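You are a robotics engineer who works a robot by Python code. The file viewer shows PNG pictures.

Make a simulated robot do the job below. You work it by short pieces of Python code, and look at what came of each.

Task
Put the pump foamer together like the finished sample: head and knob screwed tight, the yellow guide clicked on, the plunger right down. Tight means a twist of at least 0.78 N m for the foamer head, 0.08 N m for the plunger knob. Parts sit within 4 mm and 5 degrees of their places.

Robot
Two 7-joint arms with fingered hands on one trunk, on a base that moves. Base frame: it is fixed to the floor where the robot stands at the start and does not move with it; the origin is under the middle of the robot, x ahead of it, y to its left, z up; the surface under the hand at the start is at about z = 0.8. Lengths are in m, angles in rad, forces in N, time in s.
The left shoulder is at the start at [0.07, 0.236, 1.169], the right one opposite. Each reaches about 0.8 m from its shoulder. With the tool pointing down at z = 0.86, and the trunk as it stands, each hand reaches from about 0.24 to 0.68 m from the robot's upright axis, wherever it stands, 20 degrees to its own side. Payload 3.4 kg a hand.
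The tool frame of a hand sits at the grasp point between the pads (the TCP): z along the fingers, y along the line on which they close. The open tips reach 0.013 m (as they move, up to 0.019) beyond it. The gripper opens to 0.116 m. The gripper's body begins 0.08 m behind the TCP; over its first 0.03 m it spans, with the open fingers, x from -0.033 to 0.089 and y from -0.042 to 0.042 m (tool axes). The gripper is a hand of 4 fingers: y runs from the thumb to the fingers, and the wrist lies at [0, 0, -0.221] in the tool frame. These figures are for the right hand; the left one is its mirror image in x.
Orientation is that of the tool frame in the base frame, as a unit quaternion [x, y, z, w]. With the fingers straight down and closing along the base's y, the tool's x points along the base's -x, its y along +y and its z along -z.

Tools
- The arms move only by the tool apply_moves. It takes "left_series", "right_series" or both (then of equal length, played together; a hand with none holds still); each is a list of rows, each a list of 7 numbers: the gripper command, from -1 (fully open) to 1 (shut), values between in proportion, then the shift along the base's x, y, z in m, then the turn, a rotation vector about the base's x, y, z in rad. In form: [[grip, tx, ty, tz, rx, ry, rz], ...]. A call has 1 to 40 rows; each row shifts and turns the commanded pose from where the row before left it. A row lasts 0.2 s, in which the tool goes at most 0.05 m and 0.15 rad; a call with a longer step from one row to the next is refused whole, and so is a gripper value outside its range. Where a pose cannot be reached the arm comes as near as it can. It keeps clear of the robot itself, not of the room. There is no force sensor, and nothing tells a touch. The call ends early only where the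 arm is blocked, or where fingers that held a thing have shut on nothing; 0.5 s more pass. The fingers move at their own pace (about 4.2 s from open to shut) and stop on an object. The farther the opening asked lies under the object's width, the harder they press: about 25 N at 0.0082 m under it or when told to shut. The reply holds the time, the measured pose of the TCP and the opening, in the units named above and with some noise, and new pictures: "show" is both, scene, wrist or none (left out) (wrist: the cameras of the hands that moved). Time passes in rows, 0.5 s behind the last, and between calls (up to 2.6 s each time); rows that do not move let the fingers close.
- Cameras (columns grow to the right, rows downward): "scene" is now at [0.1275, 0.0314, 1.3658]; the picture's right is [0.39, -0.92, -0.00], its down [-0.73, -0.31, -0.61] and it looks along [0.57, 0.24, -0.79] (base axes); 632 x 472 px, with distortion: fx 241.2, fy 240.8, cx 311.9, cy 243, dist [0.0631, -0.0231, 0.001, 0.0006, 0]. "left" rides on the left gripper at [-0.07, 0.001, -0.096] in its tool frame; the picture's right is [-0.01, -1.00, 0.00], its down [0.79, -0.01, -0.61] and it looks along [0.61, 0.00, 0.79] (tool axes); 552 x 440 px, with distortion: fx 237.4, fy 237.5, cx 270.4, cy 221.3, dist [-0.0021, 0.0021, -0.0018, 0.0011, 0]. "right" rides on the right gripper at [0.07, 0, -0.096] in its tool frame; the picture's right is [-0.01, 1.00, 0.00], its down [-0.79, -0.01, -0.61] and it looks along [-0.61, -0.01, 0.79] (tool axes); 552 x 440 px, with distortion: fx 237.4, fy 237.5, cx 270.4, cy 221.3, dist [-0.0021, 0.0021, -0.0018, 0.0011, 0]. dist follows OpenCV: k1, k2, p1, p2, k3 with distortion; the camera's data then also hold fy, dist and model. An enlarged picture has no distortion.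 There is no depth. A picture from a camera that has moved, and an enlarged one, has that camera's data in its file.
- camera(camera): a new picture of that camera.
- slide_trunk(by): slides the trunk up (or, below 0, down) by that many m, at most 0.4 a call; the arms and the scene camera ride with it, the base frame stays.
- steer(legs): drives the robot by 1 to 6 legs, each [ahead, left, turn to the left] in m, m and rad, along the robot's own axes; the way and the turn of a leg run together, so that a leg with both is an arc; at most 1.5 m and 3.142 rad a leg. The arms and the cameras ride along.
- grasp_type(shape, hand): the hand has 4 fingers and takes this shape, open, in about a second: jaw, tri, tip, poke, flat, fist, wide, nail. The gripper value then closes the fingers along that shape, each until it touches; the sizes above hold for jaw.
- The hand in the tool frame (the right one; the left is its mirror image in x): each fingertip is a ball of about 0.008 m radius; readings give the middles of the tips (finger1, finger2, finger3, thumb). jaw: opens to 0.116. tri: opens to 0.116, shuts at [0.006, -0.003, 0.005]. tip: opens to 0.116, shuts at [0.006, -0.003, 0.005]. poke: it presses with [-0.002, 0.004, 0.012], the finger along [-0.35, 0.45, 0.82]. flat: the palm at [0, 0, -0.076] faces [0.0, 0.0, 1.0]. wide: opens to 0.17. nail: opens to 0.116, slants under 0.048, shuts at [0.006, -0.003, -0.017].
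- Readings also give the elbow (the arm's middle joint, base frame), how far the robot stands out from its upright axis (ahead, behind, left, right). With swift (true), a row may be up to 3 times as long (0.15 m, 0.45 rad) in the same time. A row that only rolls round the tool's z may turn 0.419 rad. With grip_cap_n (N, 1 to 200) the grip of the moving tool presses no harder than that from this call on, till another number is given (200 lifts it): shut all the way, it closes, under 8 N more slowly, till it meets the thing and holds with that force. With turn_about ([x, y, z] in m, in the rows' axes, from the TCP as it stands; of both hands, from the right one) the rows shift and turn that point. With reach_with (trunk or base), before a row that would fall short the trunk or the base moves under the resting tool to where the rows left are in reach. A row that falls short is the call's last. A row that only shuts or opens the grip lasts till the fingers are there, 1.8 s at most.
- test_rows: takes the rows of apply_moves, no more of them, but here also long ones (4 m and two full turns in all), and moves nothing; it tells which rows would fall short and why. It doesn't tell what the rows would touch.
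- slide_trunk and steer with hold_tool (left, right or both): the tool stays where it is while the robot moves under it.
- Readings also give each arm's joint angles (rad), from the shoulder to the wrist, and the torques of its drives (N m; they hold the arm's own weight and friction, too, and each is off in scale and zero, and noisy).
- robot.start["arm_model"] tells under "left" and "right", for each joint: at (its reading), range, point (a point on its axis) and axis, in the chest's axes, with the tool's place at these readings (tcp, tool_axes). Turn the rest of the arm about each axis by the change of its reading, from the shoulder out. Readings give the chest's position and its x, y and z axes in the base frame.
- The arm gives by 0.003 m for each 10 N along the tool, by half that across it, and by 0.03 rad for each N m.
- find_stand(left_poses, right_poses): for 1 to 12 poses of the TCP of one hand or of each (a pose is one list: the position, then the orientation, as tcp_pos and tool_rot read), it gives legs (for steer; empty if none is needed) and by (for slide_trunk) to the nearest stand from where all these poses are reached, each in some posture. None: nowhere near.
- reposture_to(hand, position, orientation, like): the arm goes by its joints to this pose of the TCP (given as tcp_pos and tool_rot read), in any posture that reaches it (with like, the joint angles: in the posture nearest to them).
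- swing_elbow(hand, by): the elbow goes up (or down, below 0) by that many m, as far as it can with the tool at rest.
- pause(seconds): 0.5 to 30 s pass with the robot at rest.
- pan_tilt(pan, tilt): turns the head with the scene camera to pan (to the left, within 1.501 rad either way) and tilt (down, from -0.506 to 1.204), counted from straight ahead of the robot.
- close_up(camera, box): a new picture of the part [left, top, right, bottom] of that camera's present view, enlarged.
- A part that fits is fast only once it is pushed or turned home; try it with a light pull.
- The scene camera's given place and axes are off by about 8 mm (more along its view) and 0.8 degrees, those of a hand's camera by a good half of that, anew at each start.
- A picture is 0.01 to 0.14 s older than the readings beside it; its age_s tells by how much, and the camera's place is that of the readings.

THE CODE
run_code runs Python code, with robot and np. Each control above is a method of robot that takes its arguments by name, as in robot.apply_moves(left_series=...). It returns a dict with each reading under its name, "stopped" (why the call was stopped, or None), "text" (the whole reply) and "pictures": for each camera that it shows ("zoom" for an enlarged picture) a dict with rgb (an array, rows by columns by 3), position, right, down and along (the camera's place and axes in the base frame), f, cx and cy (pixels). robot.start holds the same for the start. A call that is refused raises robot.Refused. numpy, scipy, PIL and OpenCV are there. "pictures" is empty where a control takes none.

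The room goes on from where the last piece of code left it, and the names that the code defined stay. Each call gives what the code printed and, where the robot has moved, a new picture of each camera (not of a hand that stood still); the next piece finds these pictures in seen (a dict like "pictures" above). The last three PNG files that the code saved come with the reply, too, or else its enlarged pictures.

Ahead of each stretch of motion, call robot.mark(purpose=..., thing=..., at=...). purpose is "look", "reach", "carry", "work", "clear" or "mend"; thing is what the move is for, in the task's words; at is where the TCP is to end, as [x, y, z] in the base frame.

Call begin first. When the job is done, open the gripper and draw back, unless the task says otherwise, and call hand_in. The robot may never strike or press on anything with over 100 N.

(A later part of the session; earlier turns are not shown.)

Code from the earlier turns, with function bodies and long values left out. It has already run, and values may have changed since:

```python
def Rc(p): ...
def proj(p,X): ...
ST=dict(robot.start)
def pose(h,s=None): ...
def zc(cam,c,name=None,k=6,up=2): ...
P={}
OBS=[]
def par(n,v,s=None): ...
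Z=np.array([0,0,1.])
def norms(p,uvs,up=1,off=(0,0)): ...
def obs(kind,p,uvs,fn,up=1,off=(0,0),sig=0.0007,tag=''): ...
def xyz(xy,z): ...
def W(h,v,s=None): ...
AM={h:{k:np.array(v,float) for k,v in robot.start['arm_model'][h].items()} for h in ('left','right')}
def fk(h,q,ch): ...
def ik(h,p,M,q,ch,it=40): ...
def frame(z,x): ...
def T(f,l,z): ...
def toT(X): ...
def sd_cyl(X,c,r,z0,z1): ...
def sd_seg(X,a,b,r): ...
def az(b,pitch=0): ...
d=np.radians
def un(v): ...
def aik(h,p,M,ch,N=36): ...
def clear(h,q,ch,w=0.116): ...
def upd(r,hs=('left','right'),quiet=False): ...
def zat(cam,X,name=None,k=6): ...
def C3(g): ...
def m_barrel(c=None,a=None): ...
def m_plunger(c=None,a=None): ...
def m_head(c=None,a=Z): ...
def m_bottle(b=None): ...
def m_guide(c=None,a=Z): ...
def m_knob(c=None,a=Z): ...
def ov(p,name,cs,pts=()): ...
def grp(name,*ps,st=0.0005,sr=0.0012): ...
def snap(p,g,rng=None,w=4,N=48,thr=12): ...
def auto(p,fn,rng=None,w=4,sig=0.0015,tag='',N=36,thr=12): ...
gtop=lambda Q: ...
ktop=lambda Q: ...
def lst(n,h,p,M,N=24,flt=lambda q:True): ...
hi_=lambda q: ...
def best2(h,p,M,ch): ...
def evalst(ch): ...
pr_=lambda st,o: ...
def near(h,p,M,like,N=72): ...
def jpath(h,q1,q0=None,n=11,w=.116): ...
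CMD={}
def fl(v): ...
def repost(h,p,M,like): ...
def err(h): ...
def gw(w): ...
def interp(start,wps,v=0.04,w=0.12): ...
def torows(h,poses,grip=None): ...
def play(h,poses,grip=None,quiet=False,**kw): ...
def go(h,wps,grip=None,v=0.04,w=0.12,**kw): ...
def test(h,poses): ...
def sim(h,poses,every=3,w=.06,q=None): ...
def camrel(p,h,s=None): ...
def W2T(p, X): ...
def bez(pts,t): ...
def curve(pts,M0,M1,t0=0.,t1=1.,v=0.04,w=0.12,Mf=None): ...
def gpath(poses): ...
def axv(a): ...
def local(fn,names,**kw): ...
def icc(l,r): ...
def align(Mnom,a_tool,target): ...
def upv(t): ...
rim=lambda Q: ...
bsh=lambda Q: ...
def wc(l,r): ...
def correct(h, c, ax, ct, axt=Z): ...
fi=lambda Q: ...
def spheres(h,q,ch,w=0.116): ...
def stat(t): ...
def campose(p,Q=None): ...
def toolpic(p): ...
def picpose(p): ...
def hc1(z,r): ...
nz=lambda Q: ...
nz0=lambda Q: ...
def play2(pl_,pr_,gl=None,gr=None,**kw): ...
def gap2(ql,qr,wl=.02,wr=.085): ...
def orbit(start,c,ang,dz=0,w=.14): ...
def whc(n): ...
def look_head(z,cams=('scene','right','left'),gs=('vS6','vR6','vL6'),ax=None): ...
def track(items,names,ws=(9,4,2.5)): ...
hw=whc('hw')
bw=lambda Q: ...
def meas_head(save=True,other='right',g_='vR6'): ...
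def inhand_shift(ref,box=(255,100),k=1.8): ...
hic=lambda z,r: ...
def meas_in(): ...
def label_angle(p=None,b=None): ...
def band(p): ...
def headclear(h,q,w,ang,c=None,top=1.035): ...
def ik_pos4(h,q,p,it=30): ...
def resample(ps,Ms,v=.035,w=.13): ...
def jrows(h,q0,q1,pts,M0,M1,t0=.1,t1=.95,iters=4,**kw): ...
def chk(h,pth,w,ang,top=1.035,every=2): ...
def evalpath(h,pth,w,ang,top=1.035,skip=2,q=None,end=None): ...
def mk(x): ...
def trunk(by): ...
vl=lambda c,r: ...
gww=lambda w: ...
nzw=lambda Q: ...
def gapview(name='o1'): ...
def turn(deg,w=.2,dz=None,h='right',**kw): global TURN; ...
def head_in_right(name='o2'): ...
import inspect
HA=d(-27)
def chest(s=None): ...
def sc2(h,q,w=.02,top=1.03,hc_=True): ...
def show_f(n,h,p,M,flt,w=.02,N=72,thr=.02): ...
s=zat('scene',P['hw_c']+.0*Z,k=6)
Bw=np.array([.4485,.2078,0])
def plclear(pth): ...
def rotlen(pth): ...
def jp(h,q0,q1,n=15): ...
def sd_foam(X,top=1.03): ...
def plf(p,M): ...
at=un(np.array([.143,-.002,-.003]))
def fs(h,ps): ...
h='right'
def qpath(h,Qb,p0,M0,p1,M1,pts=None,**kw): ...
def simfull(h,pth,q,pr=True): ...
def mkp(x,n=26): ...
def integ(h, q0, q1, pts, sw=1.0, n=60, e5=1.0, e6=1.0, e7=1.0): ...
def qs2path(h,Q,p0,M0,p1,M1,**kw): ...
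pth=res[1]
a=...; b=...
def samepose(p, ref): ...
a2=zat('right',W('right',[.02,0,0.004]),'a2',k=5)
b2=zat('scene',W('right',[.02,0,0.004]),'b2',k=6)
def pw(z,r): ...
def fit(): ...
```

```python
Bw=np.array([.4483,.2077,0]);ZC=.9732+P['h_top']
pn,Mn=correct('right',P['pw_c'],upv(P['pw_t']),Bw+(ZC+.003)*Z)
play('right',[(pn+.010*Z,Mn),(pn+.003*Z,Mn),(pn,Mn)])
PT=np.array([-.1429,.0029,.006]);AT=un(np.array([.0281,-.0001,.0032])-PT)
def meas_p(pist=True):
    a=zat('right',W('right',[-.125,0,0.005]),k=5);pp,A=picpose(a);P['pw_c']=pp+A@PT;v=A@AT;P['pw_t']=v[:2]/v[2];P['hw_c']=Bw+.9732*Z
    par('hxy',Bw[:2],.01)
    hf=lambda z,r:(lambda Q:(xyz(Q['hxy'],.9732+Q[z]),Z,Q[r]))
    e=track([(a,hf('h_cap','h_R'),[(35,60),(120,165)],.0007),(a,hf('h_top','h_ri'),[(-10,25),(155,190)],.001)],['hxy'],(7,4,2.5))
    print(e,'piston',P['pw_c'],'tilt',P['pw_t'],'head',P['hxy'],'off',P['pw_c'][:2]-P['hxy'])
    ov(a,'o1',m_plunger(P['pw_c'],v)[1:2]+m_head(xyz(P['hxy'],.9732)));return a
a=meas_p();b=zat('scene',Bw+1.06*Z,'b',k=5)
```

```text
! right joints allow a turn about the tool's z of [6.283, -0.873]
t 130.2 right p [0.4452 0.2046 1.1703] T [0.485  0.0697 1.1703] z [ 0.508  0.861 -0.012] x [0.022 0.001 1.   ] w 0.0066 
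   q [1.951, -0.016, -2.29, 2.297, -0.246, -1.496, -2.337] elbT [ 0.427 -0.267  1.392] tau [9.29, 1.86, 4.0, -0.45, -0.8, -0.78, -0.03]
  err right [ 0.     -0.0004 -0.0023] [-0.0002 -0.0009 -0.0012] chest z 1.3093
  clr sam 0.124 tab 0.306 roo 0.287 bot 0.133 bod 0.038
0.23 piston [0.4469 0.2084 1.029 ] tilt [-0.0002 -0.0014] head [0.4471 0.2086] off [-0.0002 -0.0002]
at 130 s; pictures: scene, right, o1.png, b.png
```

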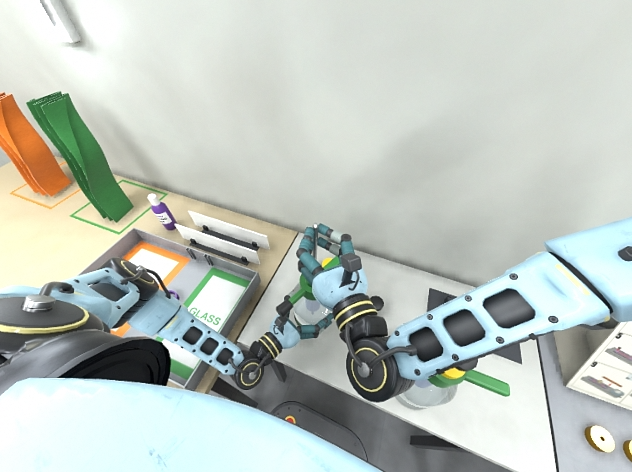

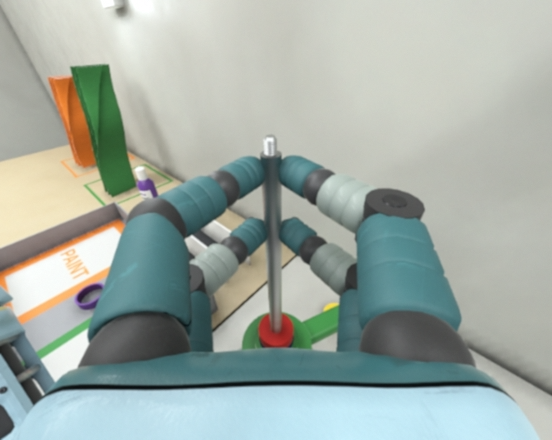

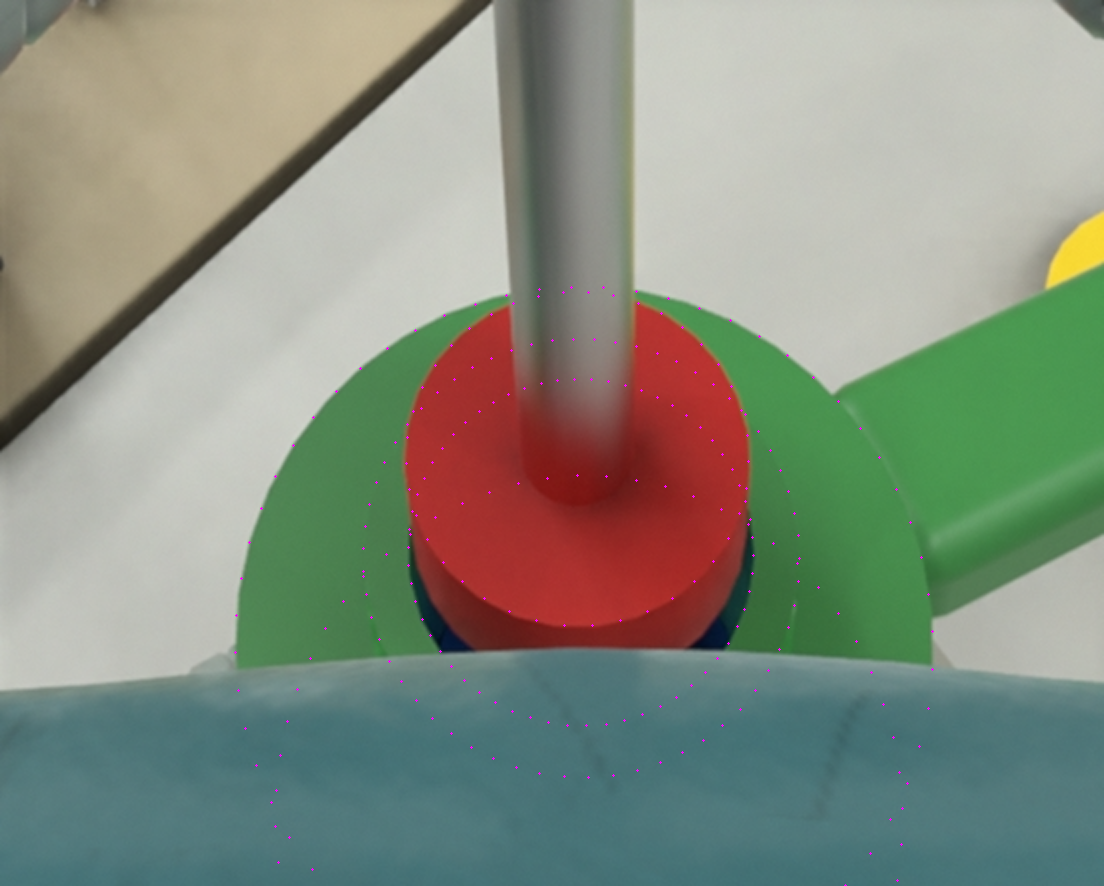

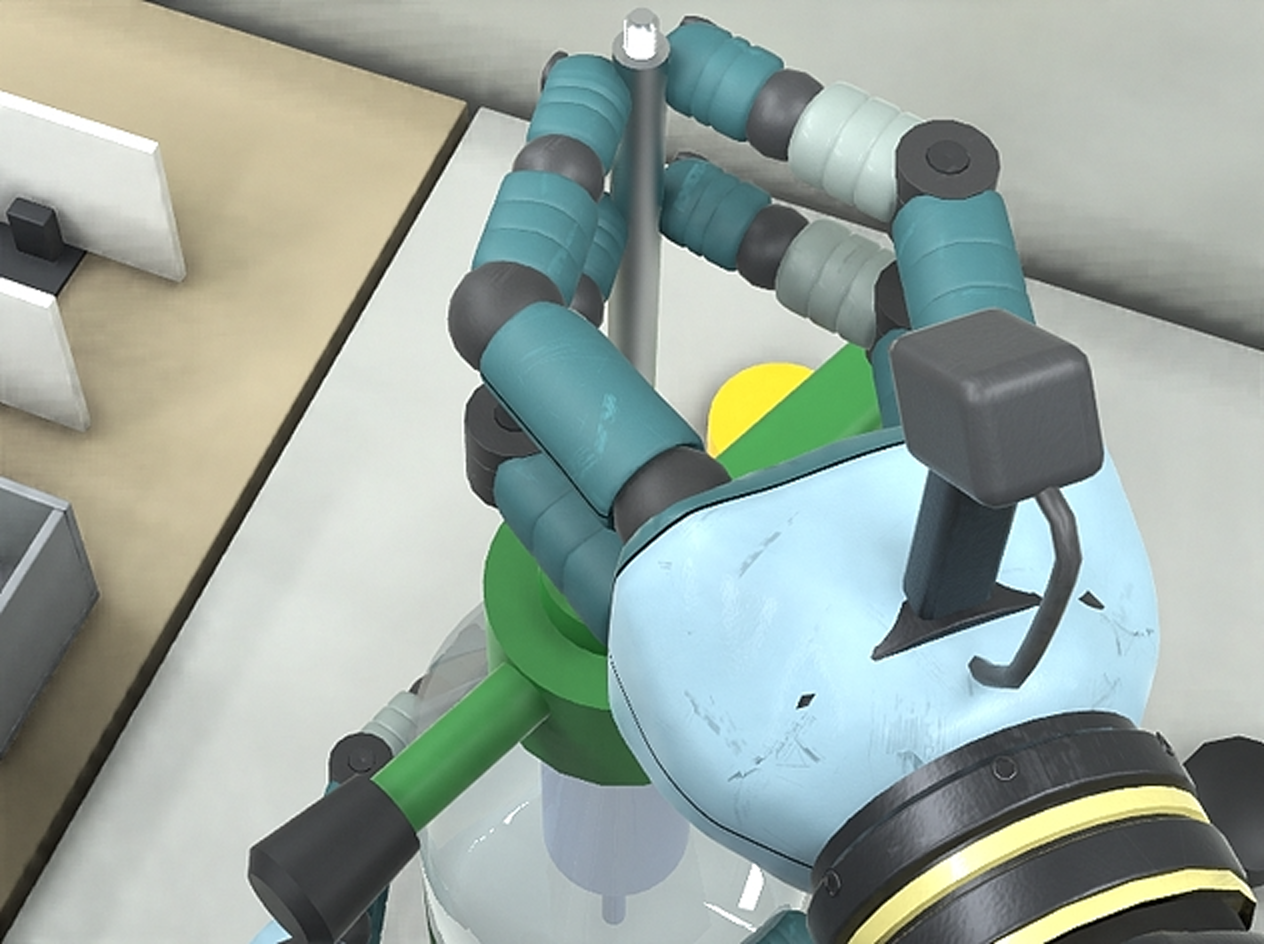

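```python
p,M=CMD['right']
go('right',[(p-.009*Z,M,.003),(p-.03*Z,M,.007),(p-.042*Z,M,.004),(p-.056*Z,M,.007)])
a=zat('right',W('right',[-.02,0,0]),'a',k=1.8);b=zat('scene',Bw+1.06*Z,'b',k=5)
pp,A=picpose(a);ov(a,'o1',m_plunger(pp+A@PT,A@AT)[2:]+m_head(Bw+.9732*Z));print(ST['left_joint torques'],pose('left')[0])
```

```text
! right joints allow a turn about the tool's z of [6.283, -0.873]
t 132.7 right p [0.444  0.2033 1.1162] T [0.4835 0.0688 1.1162] z [ 0.507  0.862 -0.012] x [0.023 0.    1.   ] w 0.0066 
   q [1.798, -0.103, -2.414, 2.175, -0.356, -1.56, -2.292] elbT [ 0.434 -0.244  1.349] tau [9.44, 1.49, 3.87, 0.57, -0.71, -0.71, -0.12]
  err right [-0.0012 -0.0017 -0.0004] [ 0.0011 -0.0002 -0.    ] chest z 1.3093
  clr sam 0.089 tab 0.250 roo 0.286 bot 0.087 bod 0.041
[5.14, 2.21, 2.88, 3.24, -0.75, -1.04, 0.01] [0.446  0.2092 0.8703]
at 133 s; pictures: scene, right, a.png, b.png, o1.png
```

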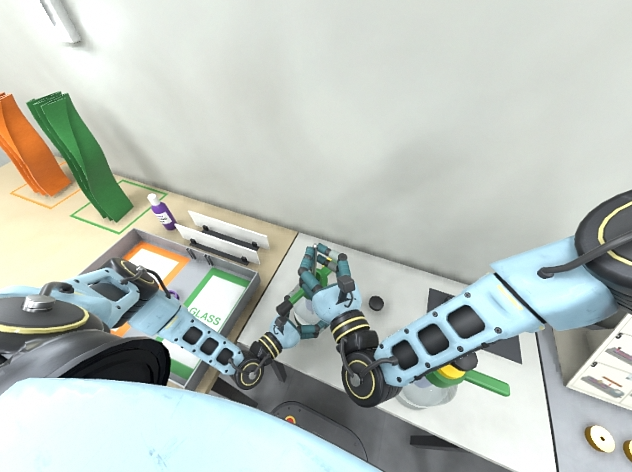

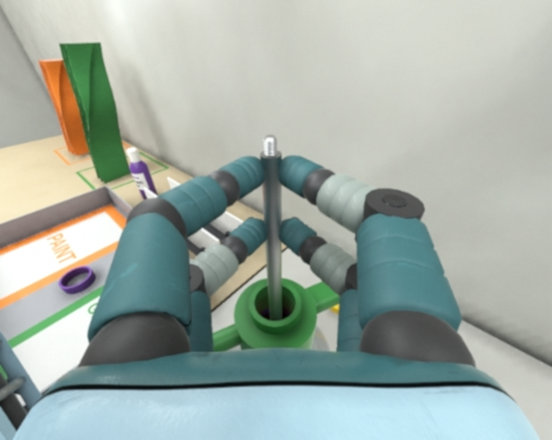

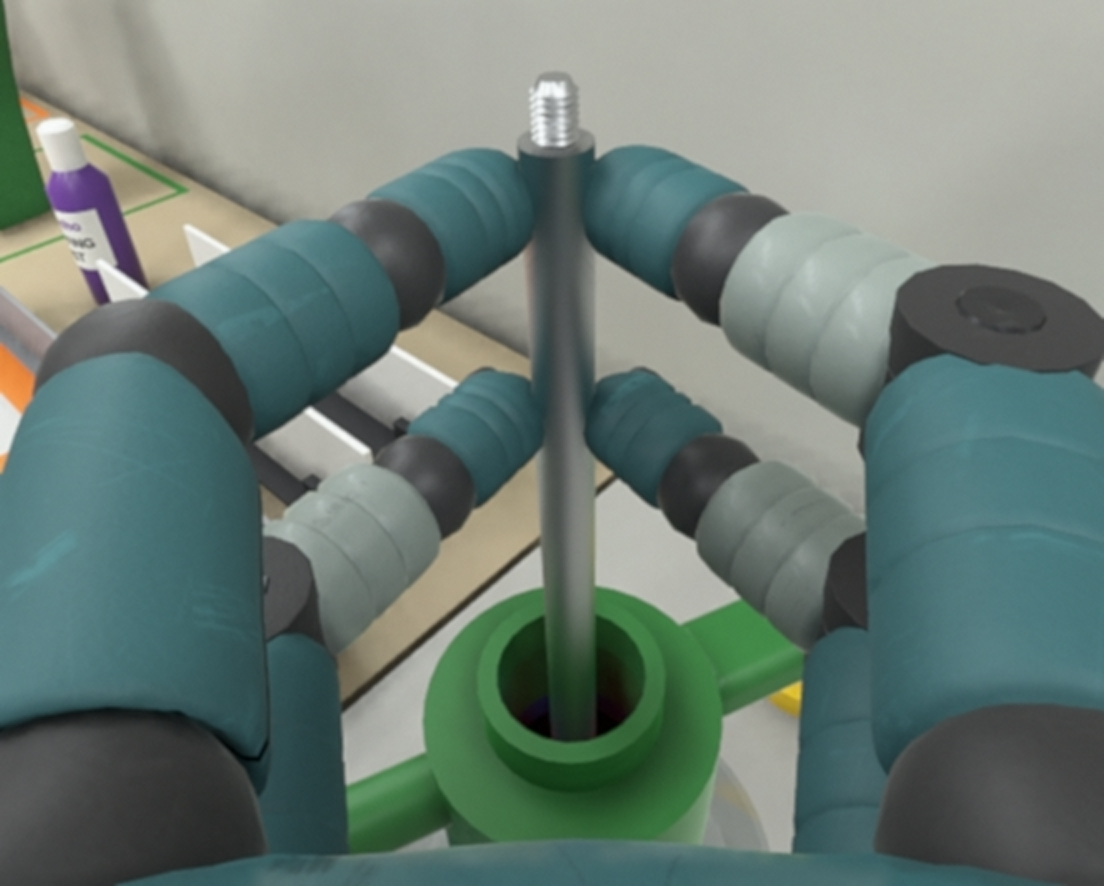

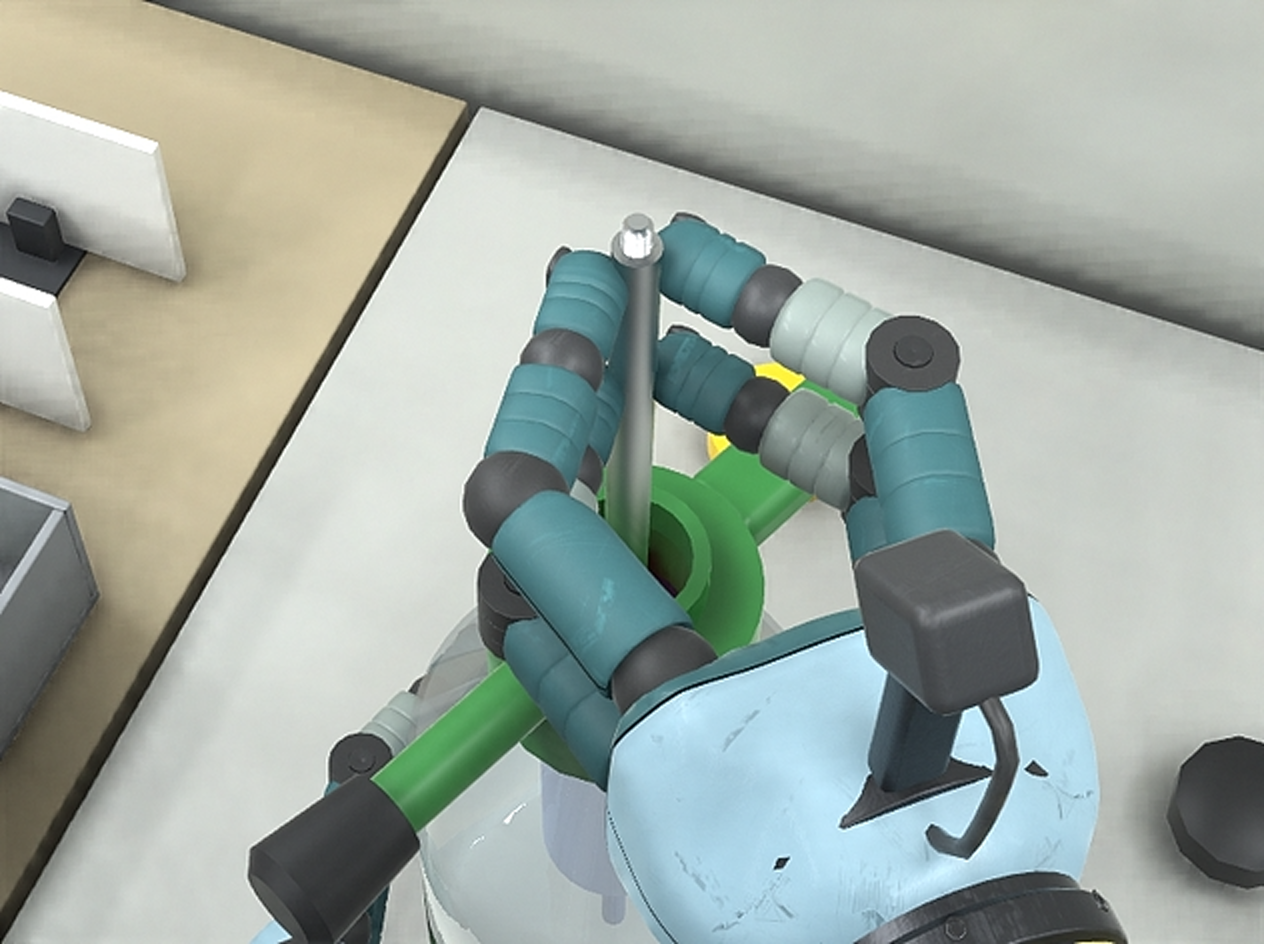

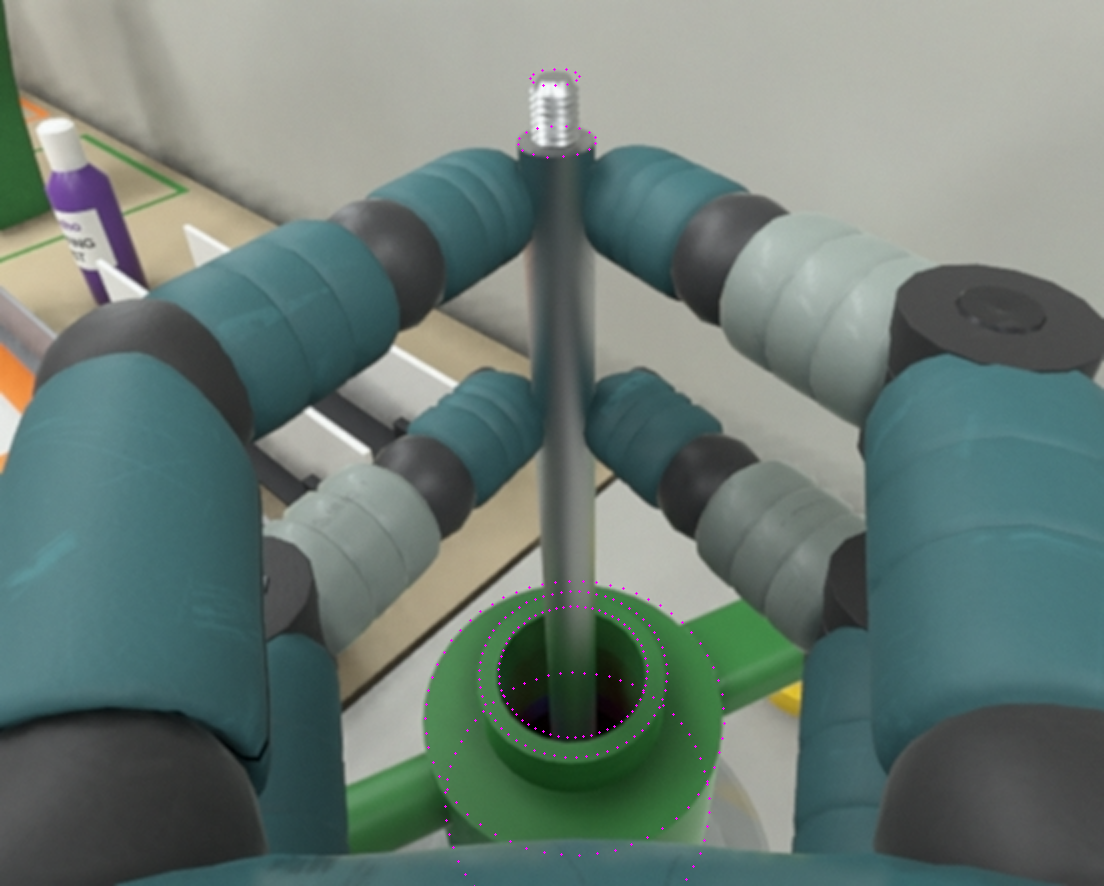

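```python
p,M=CMD['right'];pth=interp((p,M),[(p-.045*Z,M,.009),(p-.0575*Z,M,.005)])
q=sim('right',pth,2,.01)
if clear('right',q,chest(),.01)['sample']>.03:
    play('right',pth)
    a=zat('right',W('right',[-.02,0,0]),'a',k=1.8);b=zat('scene',Bw+1.06*Z,'b',k=5)
    pp,A=picpose(a);ov(a,'o1',m_plunger(pp+A@PT,A@AT)[2:]+m_head(Bw+.9732*Z));print(ST['left_joint torques'],pose('left')[0])
    c=zc('left',(260,150),'c',k=1.5)
```

```text
0  [0.485 0.07  1.108] [ 1.78 -0.11 -2.43  2.15 -0.37 -1.56 -2.28] elb [ 0.44 -0.24  1.34] sam 0.083 tab 0.242 roo 0.281 bot 0.080 bod 0.045
2  [0.485 0.07  1.09 ] [ 1.73 -0.14 -2.47  2.1  -0.4  -1.57 -2.27] elb [ 0.44 -0.24  1.33] sam 0.072 tab 0.224 roo 0.267 bot 0.068 bod 0.052
4  [0.485 0.07  1.072] [ 1.68 -0.16 -2.5   2.05 -0.42 -1.58 -2.25] elb [ 0.44 -0.23  1.31] sam 0.062 tab 0.206 roo 0.254 bot 0.059 bod 0.060
6  [0.485 0.07  1.063] [ 1.65 -0.17 -2.52  2.02 -0.43 -1.58 -2.24] elb [ 0.44 -0.23  1.31] sam 0.057 tab 0.198 roo 0.248 bot 0.055 bod 0.062
7  [0.485 0.07  1.059] [ 1.64 -0.17 -2.53  2.01 -0.44 -1.59 -2.24] elb [ 0.44 -0.23  1.3 ] sam 0.055 tab 0.193 roo 0.245 bot 0.054 bod 0.064
! right joints allow a turn about the tool's z of [6.283, -0.698]
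t 134.8 right p [0.4455 0.2048 1.0566] T [0.4853 0.0698 1.0566] z [ 0.51   0.86  -0.014] x [0.023 0.003 1.   ] w 0.007 
   q [1.501, -0.003, -2.426, 2.012, -0.579, -1.496, -2.414] elbT [ 0.436 -0.27   1.269] tau [9.68, 0.54, 4.55, 1.81, -0.84, -0.59, -0.08]
  err right [ 0.0003 -0.0002 -0.0025] [-0.0021 -0.0004 -0.0031] chest z 1.309
  clr sam 0.036 tab 0.191 roo 0.245 bot 0.054 bod 0.066
[5.05, 2.19, 2.96, 3.54, -0.76, -1.02, 0.01] [0.4459 0.2092 0.8703]
at 135 s; pictures: scene, right, b.png, o1.png, c.png
```

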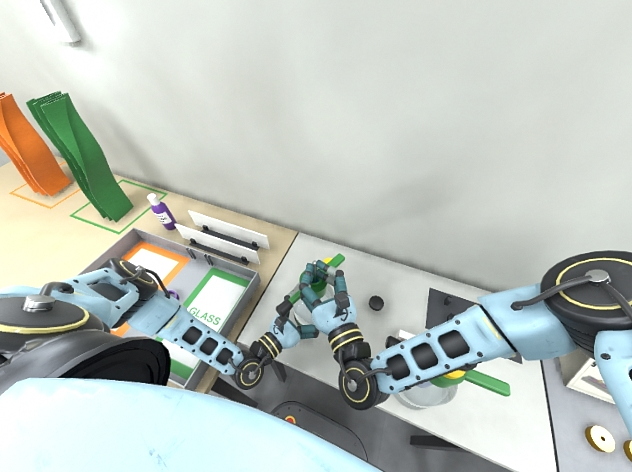

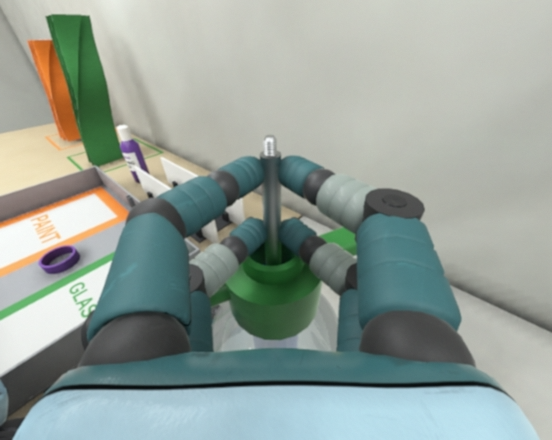

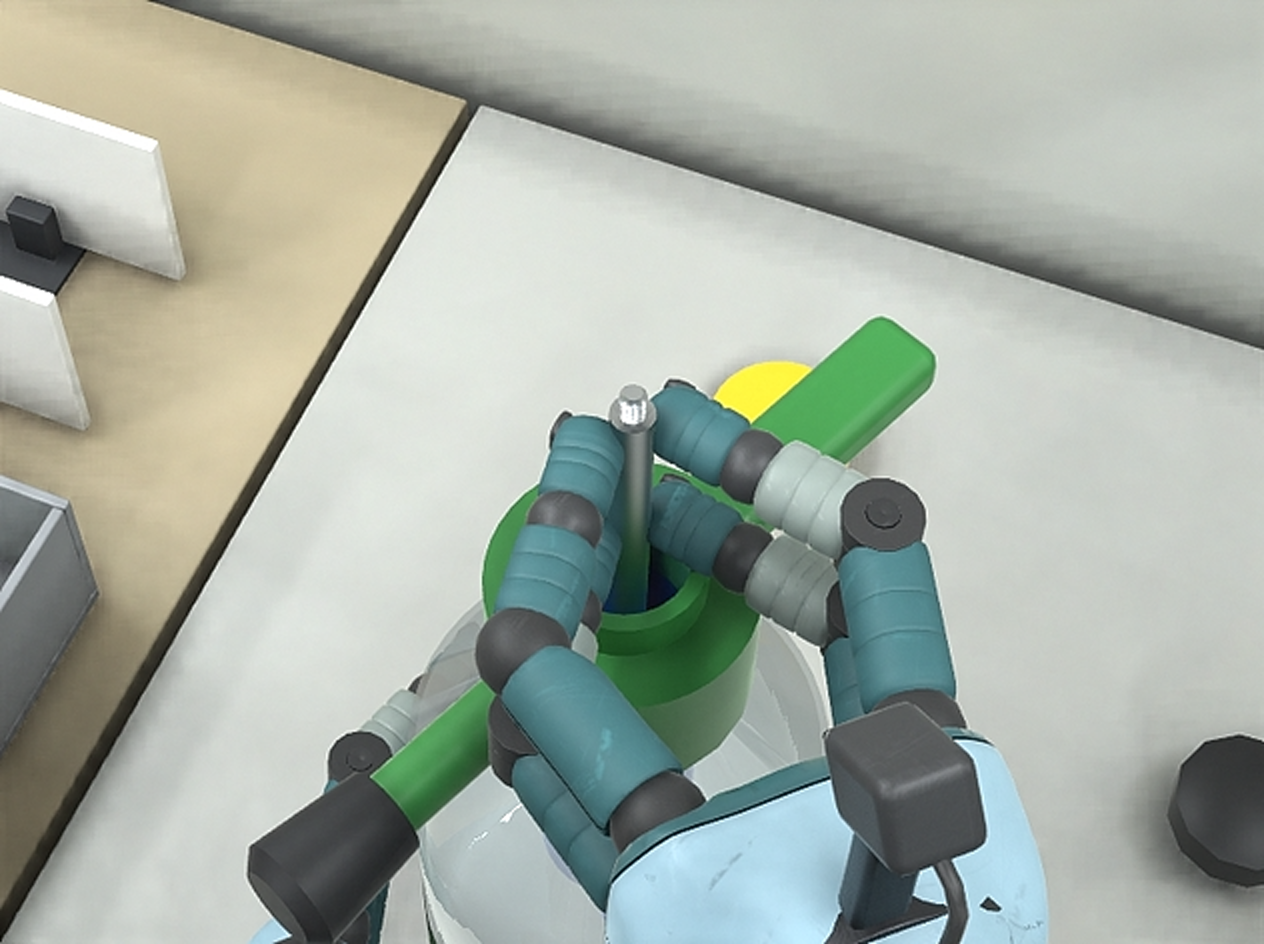

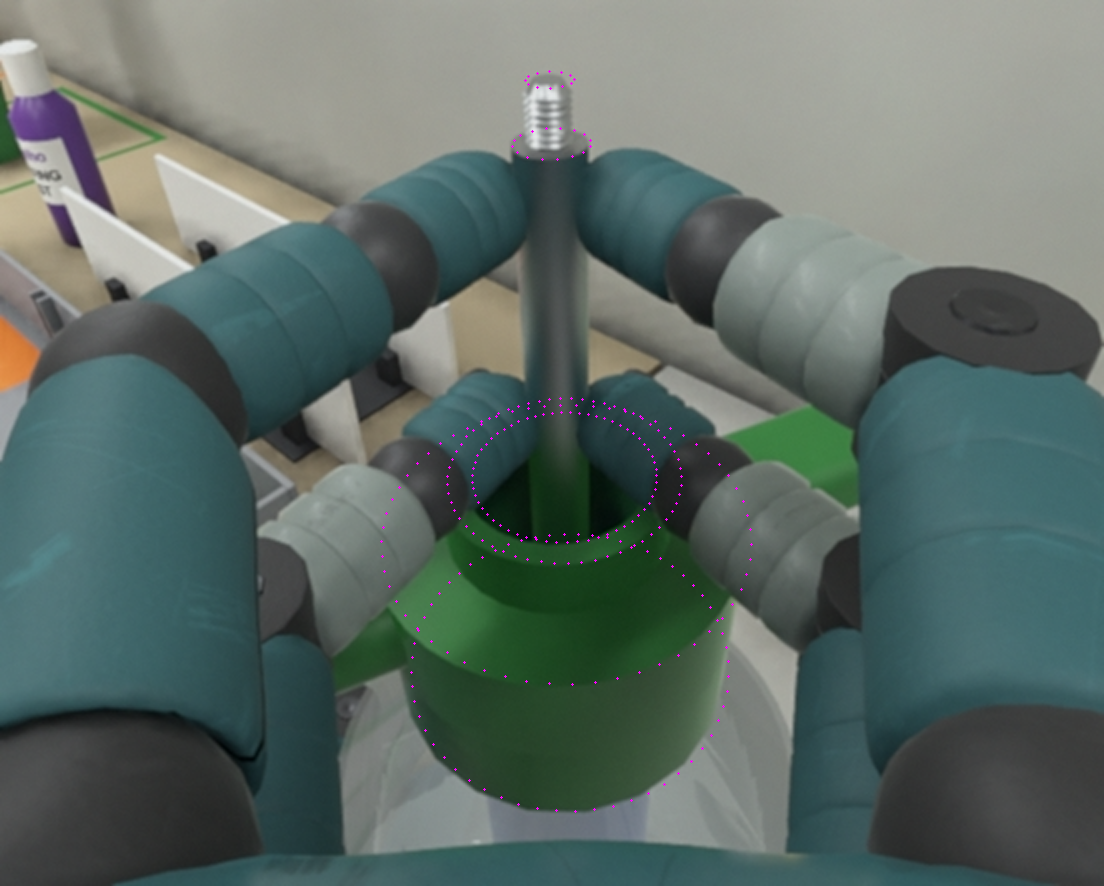

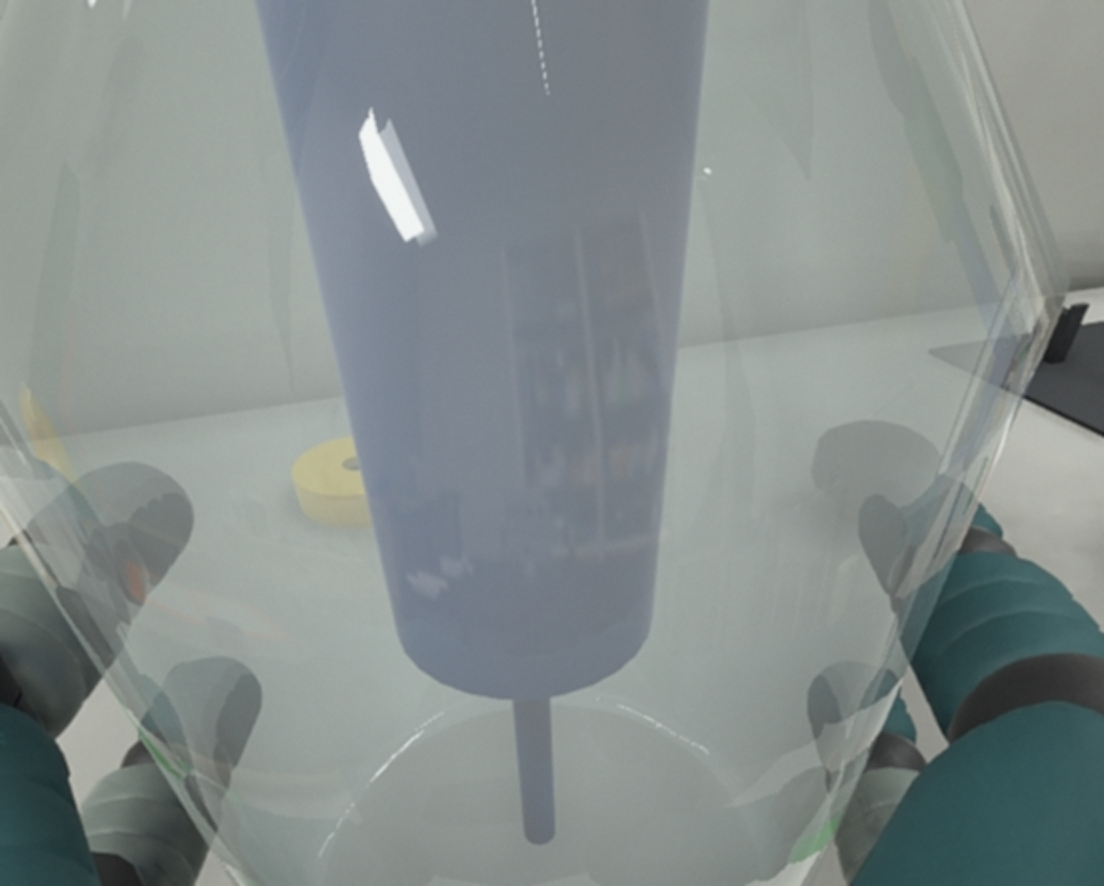

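```python
robot.mark(purpose='clear',thing='plunger',at=fl(CMD['right'][0]-.03*CMD['right'][1][:,2]+.03*Z))
play('right',[CMD['right']],gw(.026))
a=zat('right',W('right',[-.01,0,0]),'a',k=2.5);b=zat('scene',Bw+1.04*Z,'b',k=6)
mp=m_plunger(Bw+.8785*Z,Z)[2:]+m_head(Bw+.9732*Z);ov(a,'o1',mp);ov(b,'o2',mp)
```

```text
! right joints allow a turn about the tool's z of [6.283, -0.698]
t 135.9 right p [0.4454 0.2048 1.0568] T [0.4852 0.0698 1.0568] z [ 0.511  0.859 -0.016] x [0.026 0.003 1.   ] w 0.0275 
   q [1.501, -0.003, -2.424, 2.014, -0.579, -1.494, -2.414] elbT [ 0.438 -0.273  1.266] tau [9.82, 0.66, 4.15, 1.62, -0.73, -0.62, -0.1]
  err right [ 0.0002 -0.0002 -0.0023] [-0.0023  0.0028 -0.0044] chest z 1.309
  clr sam 0.037 tab 0.192 roo 0.239 bot 0.054 bod 0.066
at 136 s; pictures: scene, right, b.png, o1.png, o2.png
```

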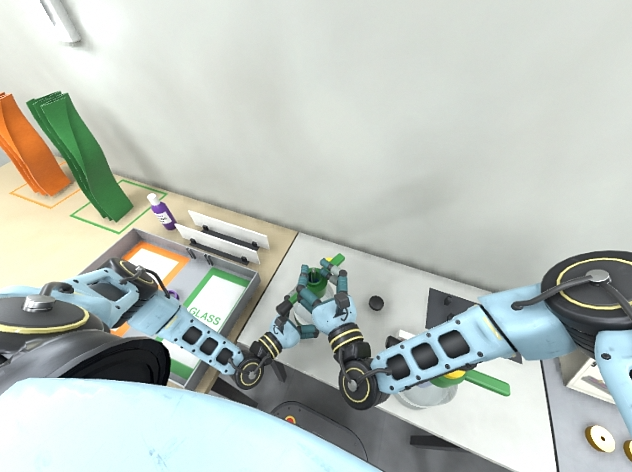

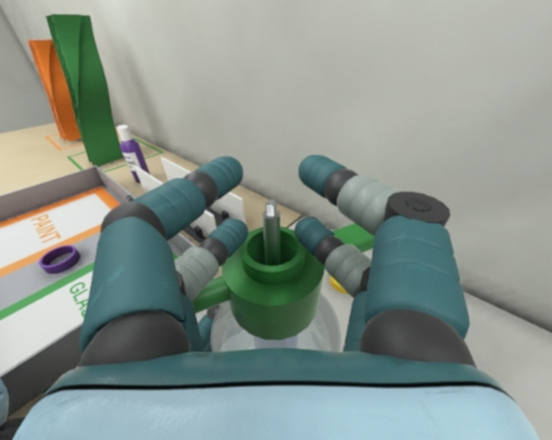

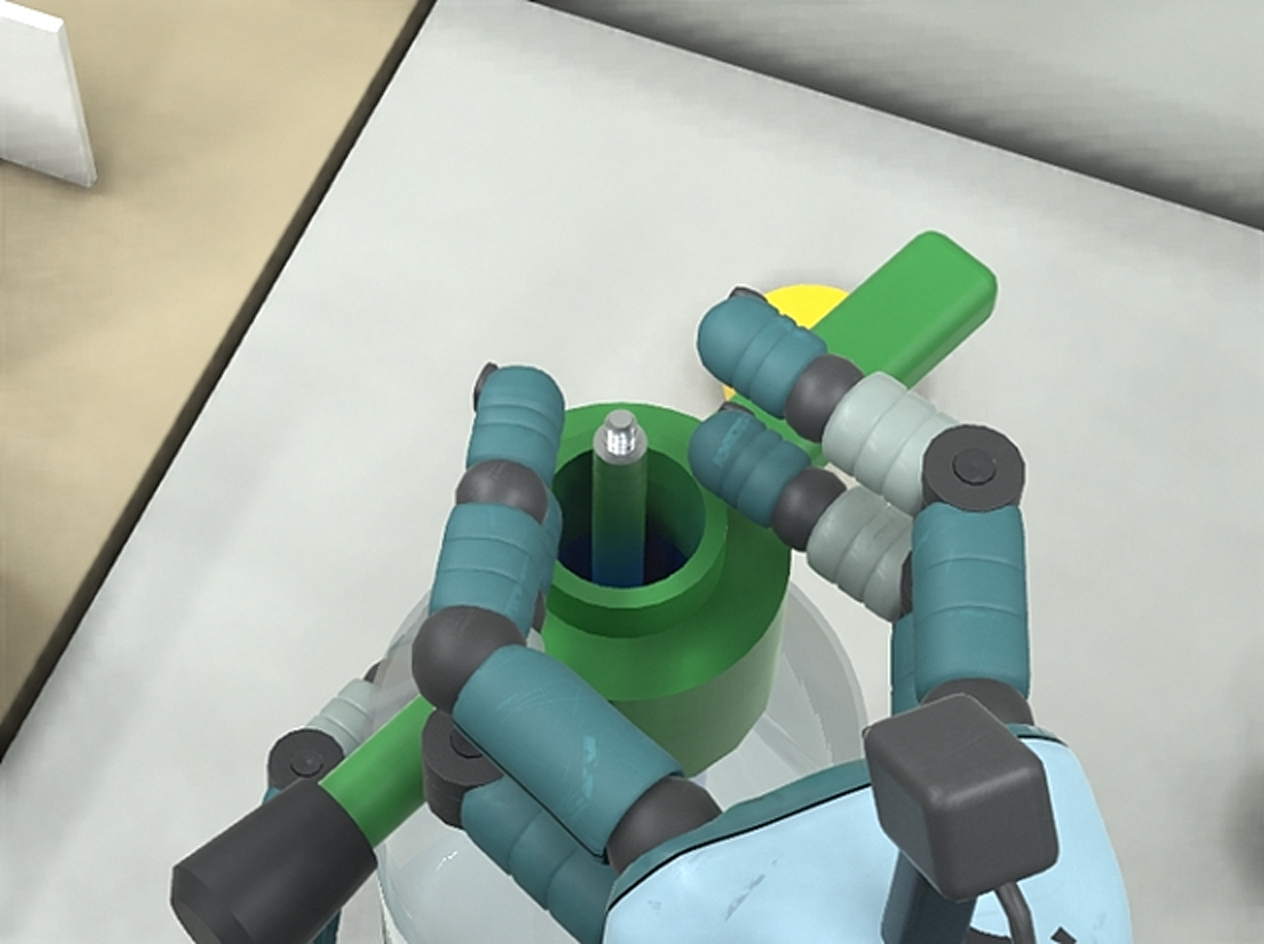

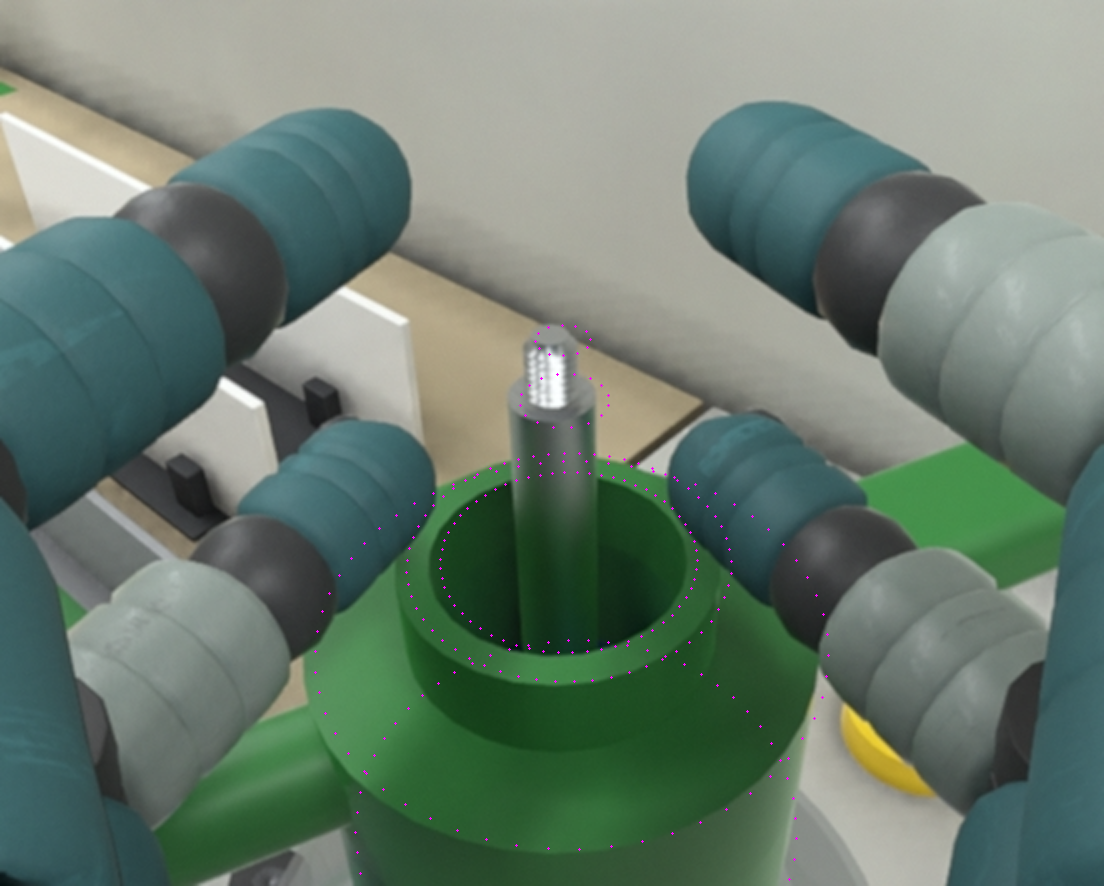

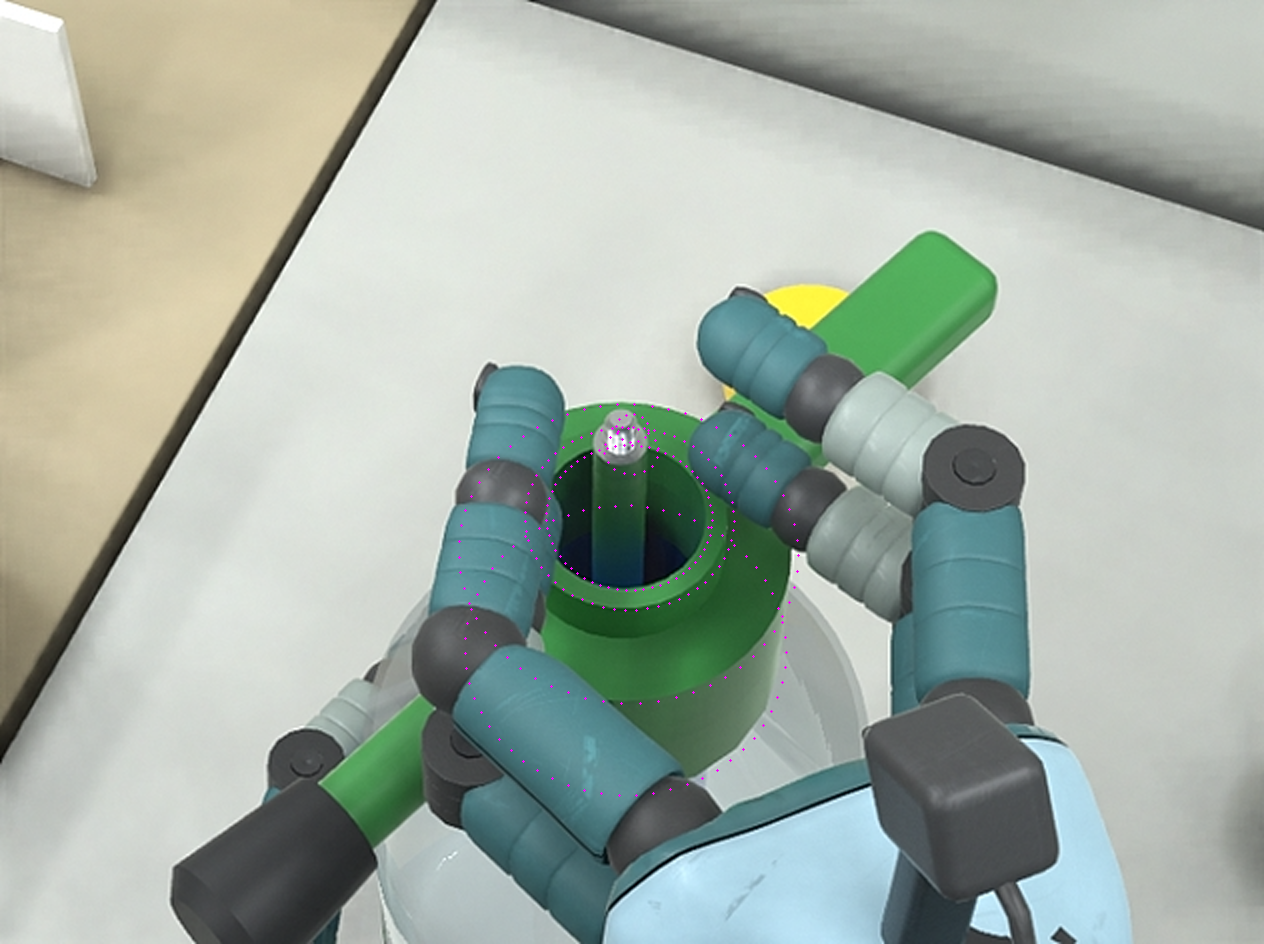

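```python
def sd_foam(X,top=1.058):
    c=Bw
    return np.minimum.reduce([sd_cyl(X,c,.056,.8,.935),sd_cyl(X,c,.045,.8,.95),sd_cyl(X,c,.034,.8,1.014),sd_cyl(X,c,.02,.8,1.026),sd_cyl(X,c,.005,.8,top),sd_seg(X,c+1.003*Z-.1*az(HA),c+1.003*Z+.098*az(HA),.014)])
def evalp(h,pth,q,w,pr=False,skip=2,end=0,qo=None,wo=.06):
    m=1;lo,hi=AM[h]['range'].T;o_='left' if h=='right' else 'right';qo=np.array(ST[o_+'_joint angles']) if qo is None else qo
    for k,(pp,MM) in enumerate(pth):
        q2,e=ik(h,pp,MM,q,chest(),20)
        if (e>1e-3 or abs(q2-q).max()>.45) and not pr: return -1,q2
        q=q2;o=clear(h,q,chest(),w);X,r=spheres(h,q,chest(),w);fo=(sd_foam(X)-r).min();g_=gap2(q,qo,w,wo) if h=='left' else gap2(qo,q,wo,w)
        if skip<=k<len(pth)-end: m=min(m,o['sample'],o['room'],o['body'],o['table']+.01,fo,g_,np.minimum(q-lo,hi-q)[[0,1,3,4,5]].min()*.4)
        if pr: print(k,'E' if e>1e-3 else '',np.round(toT(pp),3),np.round(q,2),'elb',np.round(toT(fk(h,q,chest())[2][3]),2),'sam %.3f roo %.3f bod %.3f foam %.3f arm %.3f'%(o['sample'],o['room'],o['body'],fo,g_))
    return m,q
h='right';q0=np.array(ST[h+'_joint angles']);p0,M0=CMD[h]
K=xyz(P['k0'],.8265);res=[]
fam=sorted([q for q in aik(h,p0,M0,chest(),48) if q[5]<0],key=lambda q:np.linalg.norm(q-q0))[:3]
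for xa in(100,125):
  Mk=frame(-Z,az(d(xa)));pk=K+.06*Z;q1=near(h,pk,Mk,np.array([1.55,.05,-2.35,1.2,-1.35,.9,.96-d(xa+90)]));print(q1)
  pts=[p0,T(.45,.03,1.12),T(.60,-.13,1.12),pk]
  for sw in(.3,2):
   for e5,e6,e7 in((1,1,1),(1,.7,1),(1.5,.7,1),(1.5,.55,1)):
    Q=integ(h,q0,q1,pts,sw,e5=e5,e6=e6,e7=e7);pth=qs2path(h,Q,p0,M0,pk,Mk,v=.035,w=.14)
    o=[evalp(h,pth,q,.06) for q in [q0]+fam];res.append(pth)
    print(len(res)-1,sw,e5,e6,e7,len(pth),round(rotlen(pth),2),np.round([m for m,q in o],3),np.round(o[0][1],2))
  pth=curve(pts,M0,Mk,.03,.75,.035,.14);res.append(pth);print(len(res)-1,'geo',round(rotlen(pth),2),[evalp(h,pth,q,.06) for q in [q0]+fam])
```

```text
[ 1.588   0.0549 -2.3237  1.2259 -1.244   0.8791 -2.2888]
0 0.3 1 1 1 23 2.85 [-1 -1 -1 -1] [ 2.26  0.36 -2.54  2.21 -0.47 -0.25 -2.97]
1 0.3 1 0.7 1 23 2.7 [-1 -1 -1 -1] [ 2.34  0.26 -2.54  2.13 -0.32 -0.05 -2.97]
2 0.3 1.5 0.7 1 22 2.55 [-1 -1 -1 -1] [ 2.33  0.31 -2.54  2.15 -0.04 -0.06 -2.97]
3 0.3 1.5 0.55 1 23 2.73 [0.009 0.009 0.009 0.009] [ 1.68 -0.05 -2.51  1.23 -1.    0.76 -2.36]
4 2 1 1 1 18 2.16 [0.01 0.01 0.01 0.01] [ 1.69 -0.07 -2.53  1.23 -0.96  0.75 -2.38]
5 2 1 0.7 1 17 1.97 [0.01 0.01 0.01 0.01] [ 1.66 -0.03 -2.47  1.23 -1.05  0.79 -2.34]
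6 2 1.5 0.7 1 17 1.91 [0.01 0.01 0.01 0.01] [ 1.66 -0.02 -2.47  1.23 -1.06  0.79 -2.34]
7 2 1.5 0.55 1 17 1.9 [0.01 0.01 0.01 0.01] [ 1.65 -0.01 -2.44  1.23 -1.09  0.8  -2.33]
8 geo 1.76 [(-1, array([ 2.4423,  0.1192, -2.5356,  2.1523,  0.2701, -0.0579, -2.972 ])), (-1, array([ 2.4423,  0.1192, -2.5356,  2.1523,  0.2701, -0.0579, -2.972 ])), (-1, array([ 2.4423,  0.1192, -2.5356,  2.1523,  0.2701, -0.0579, -2.972 ])), (-1, array([ 2.4423,  0.1192, -2.5356,  2.1523,  0.2701, -0.0579, -2.972 ]))]
[ 1.5881  0.0549 -2.3238  1.2261 -1.2441  0.879  -2.7249]
9 0.3 1 1 1 28 3.6 [-1 -1 -1 -1] [ 2.2   0.32 -2.54  2.26 -0.61 -0.47 -2.97]
10 0.3 1 0.7 1 30 3.94 [-1 -1 -1 -1] [ 2.42  0.12 -2.53  2.22 -0.47 -0.25 -2.97]
11 0.3 1.5 0.7 1 39 5.01 [-1 -1 -1 -1] [ 2.46  0.08 -2.54  2.21 -0.37 -0.21 -2.97]
12 0.3 1.5 0.55 1 31 3.98 [-1 -1 -1 -1] [ 2.6  -0.09 -2.54  2.15 -0.32 -0.04 -2.97]
13 2 1 1 1 24 2.96 [-1 -1 -1 -1] [ 2.25  0.36 -2.54  2.21 -0.64 -0.27 -2.97]
14 2 1 0.7 1 20 2.29 [0.013 0.013 0.013 0.013] [ 1.68 -0.05 -2.52  1.23 -0.99  0.76 -2.8 ]
15 2 1.5 0.7 1 18 2.15 [0.015 0.015 0.015 0.015] [ 1.66 -0.03 -2.47  1.23 -1.05  0.79 -2.78]
16 2 1.5 0.55 1 18 2.1 [0.013 0.013 0.013 0.012] [ 1.63  0.02 -2.4   1.23 -1.15  0.83 -2.75]
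17 geo 1.98 [(np.float64(0.022694839994487452), array([ 1.6927, -0.0661, -2.5356,  1.2263, -0.9593,  0.7495, -2.8151])), (np.float64(0.0226954647254606), array([ 1.6927, -0.0661, -2.5356,  1.2263, -0.9593,  0.7495, -2.8151])), (np.float64(0.022693138378140937), array([ 1.6927, -0.0661, -2.5356,  1.2263, -0.9593,  0.7495, -2.8151])), (np.float64(0.022694523476217414), array([ 1.6927, -0.0661, -2.5356,  1.2263, -0.9593,  0.7495, -2.8151]))]
at 136 s; pictures: none, as the robot has not moved
```

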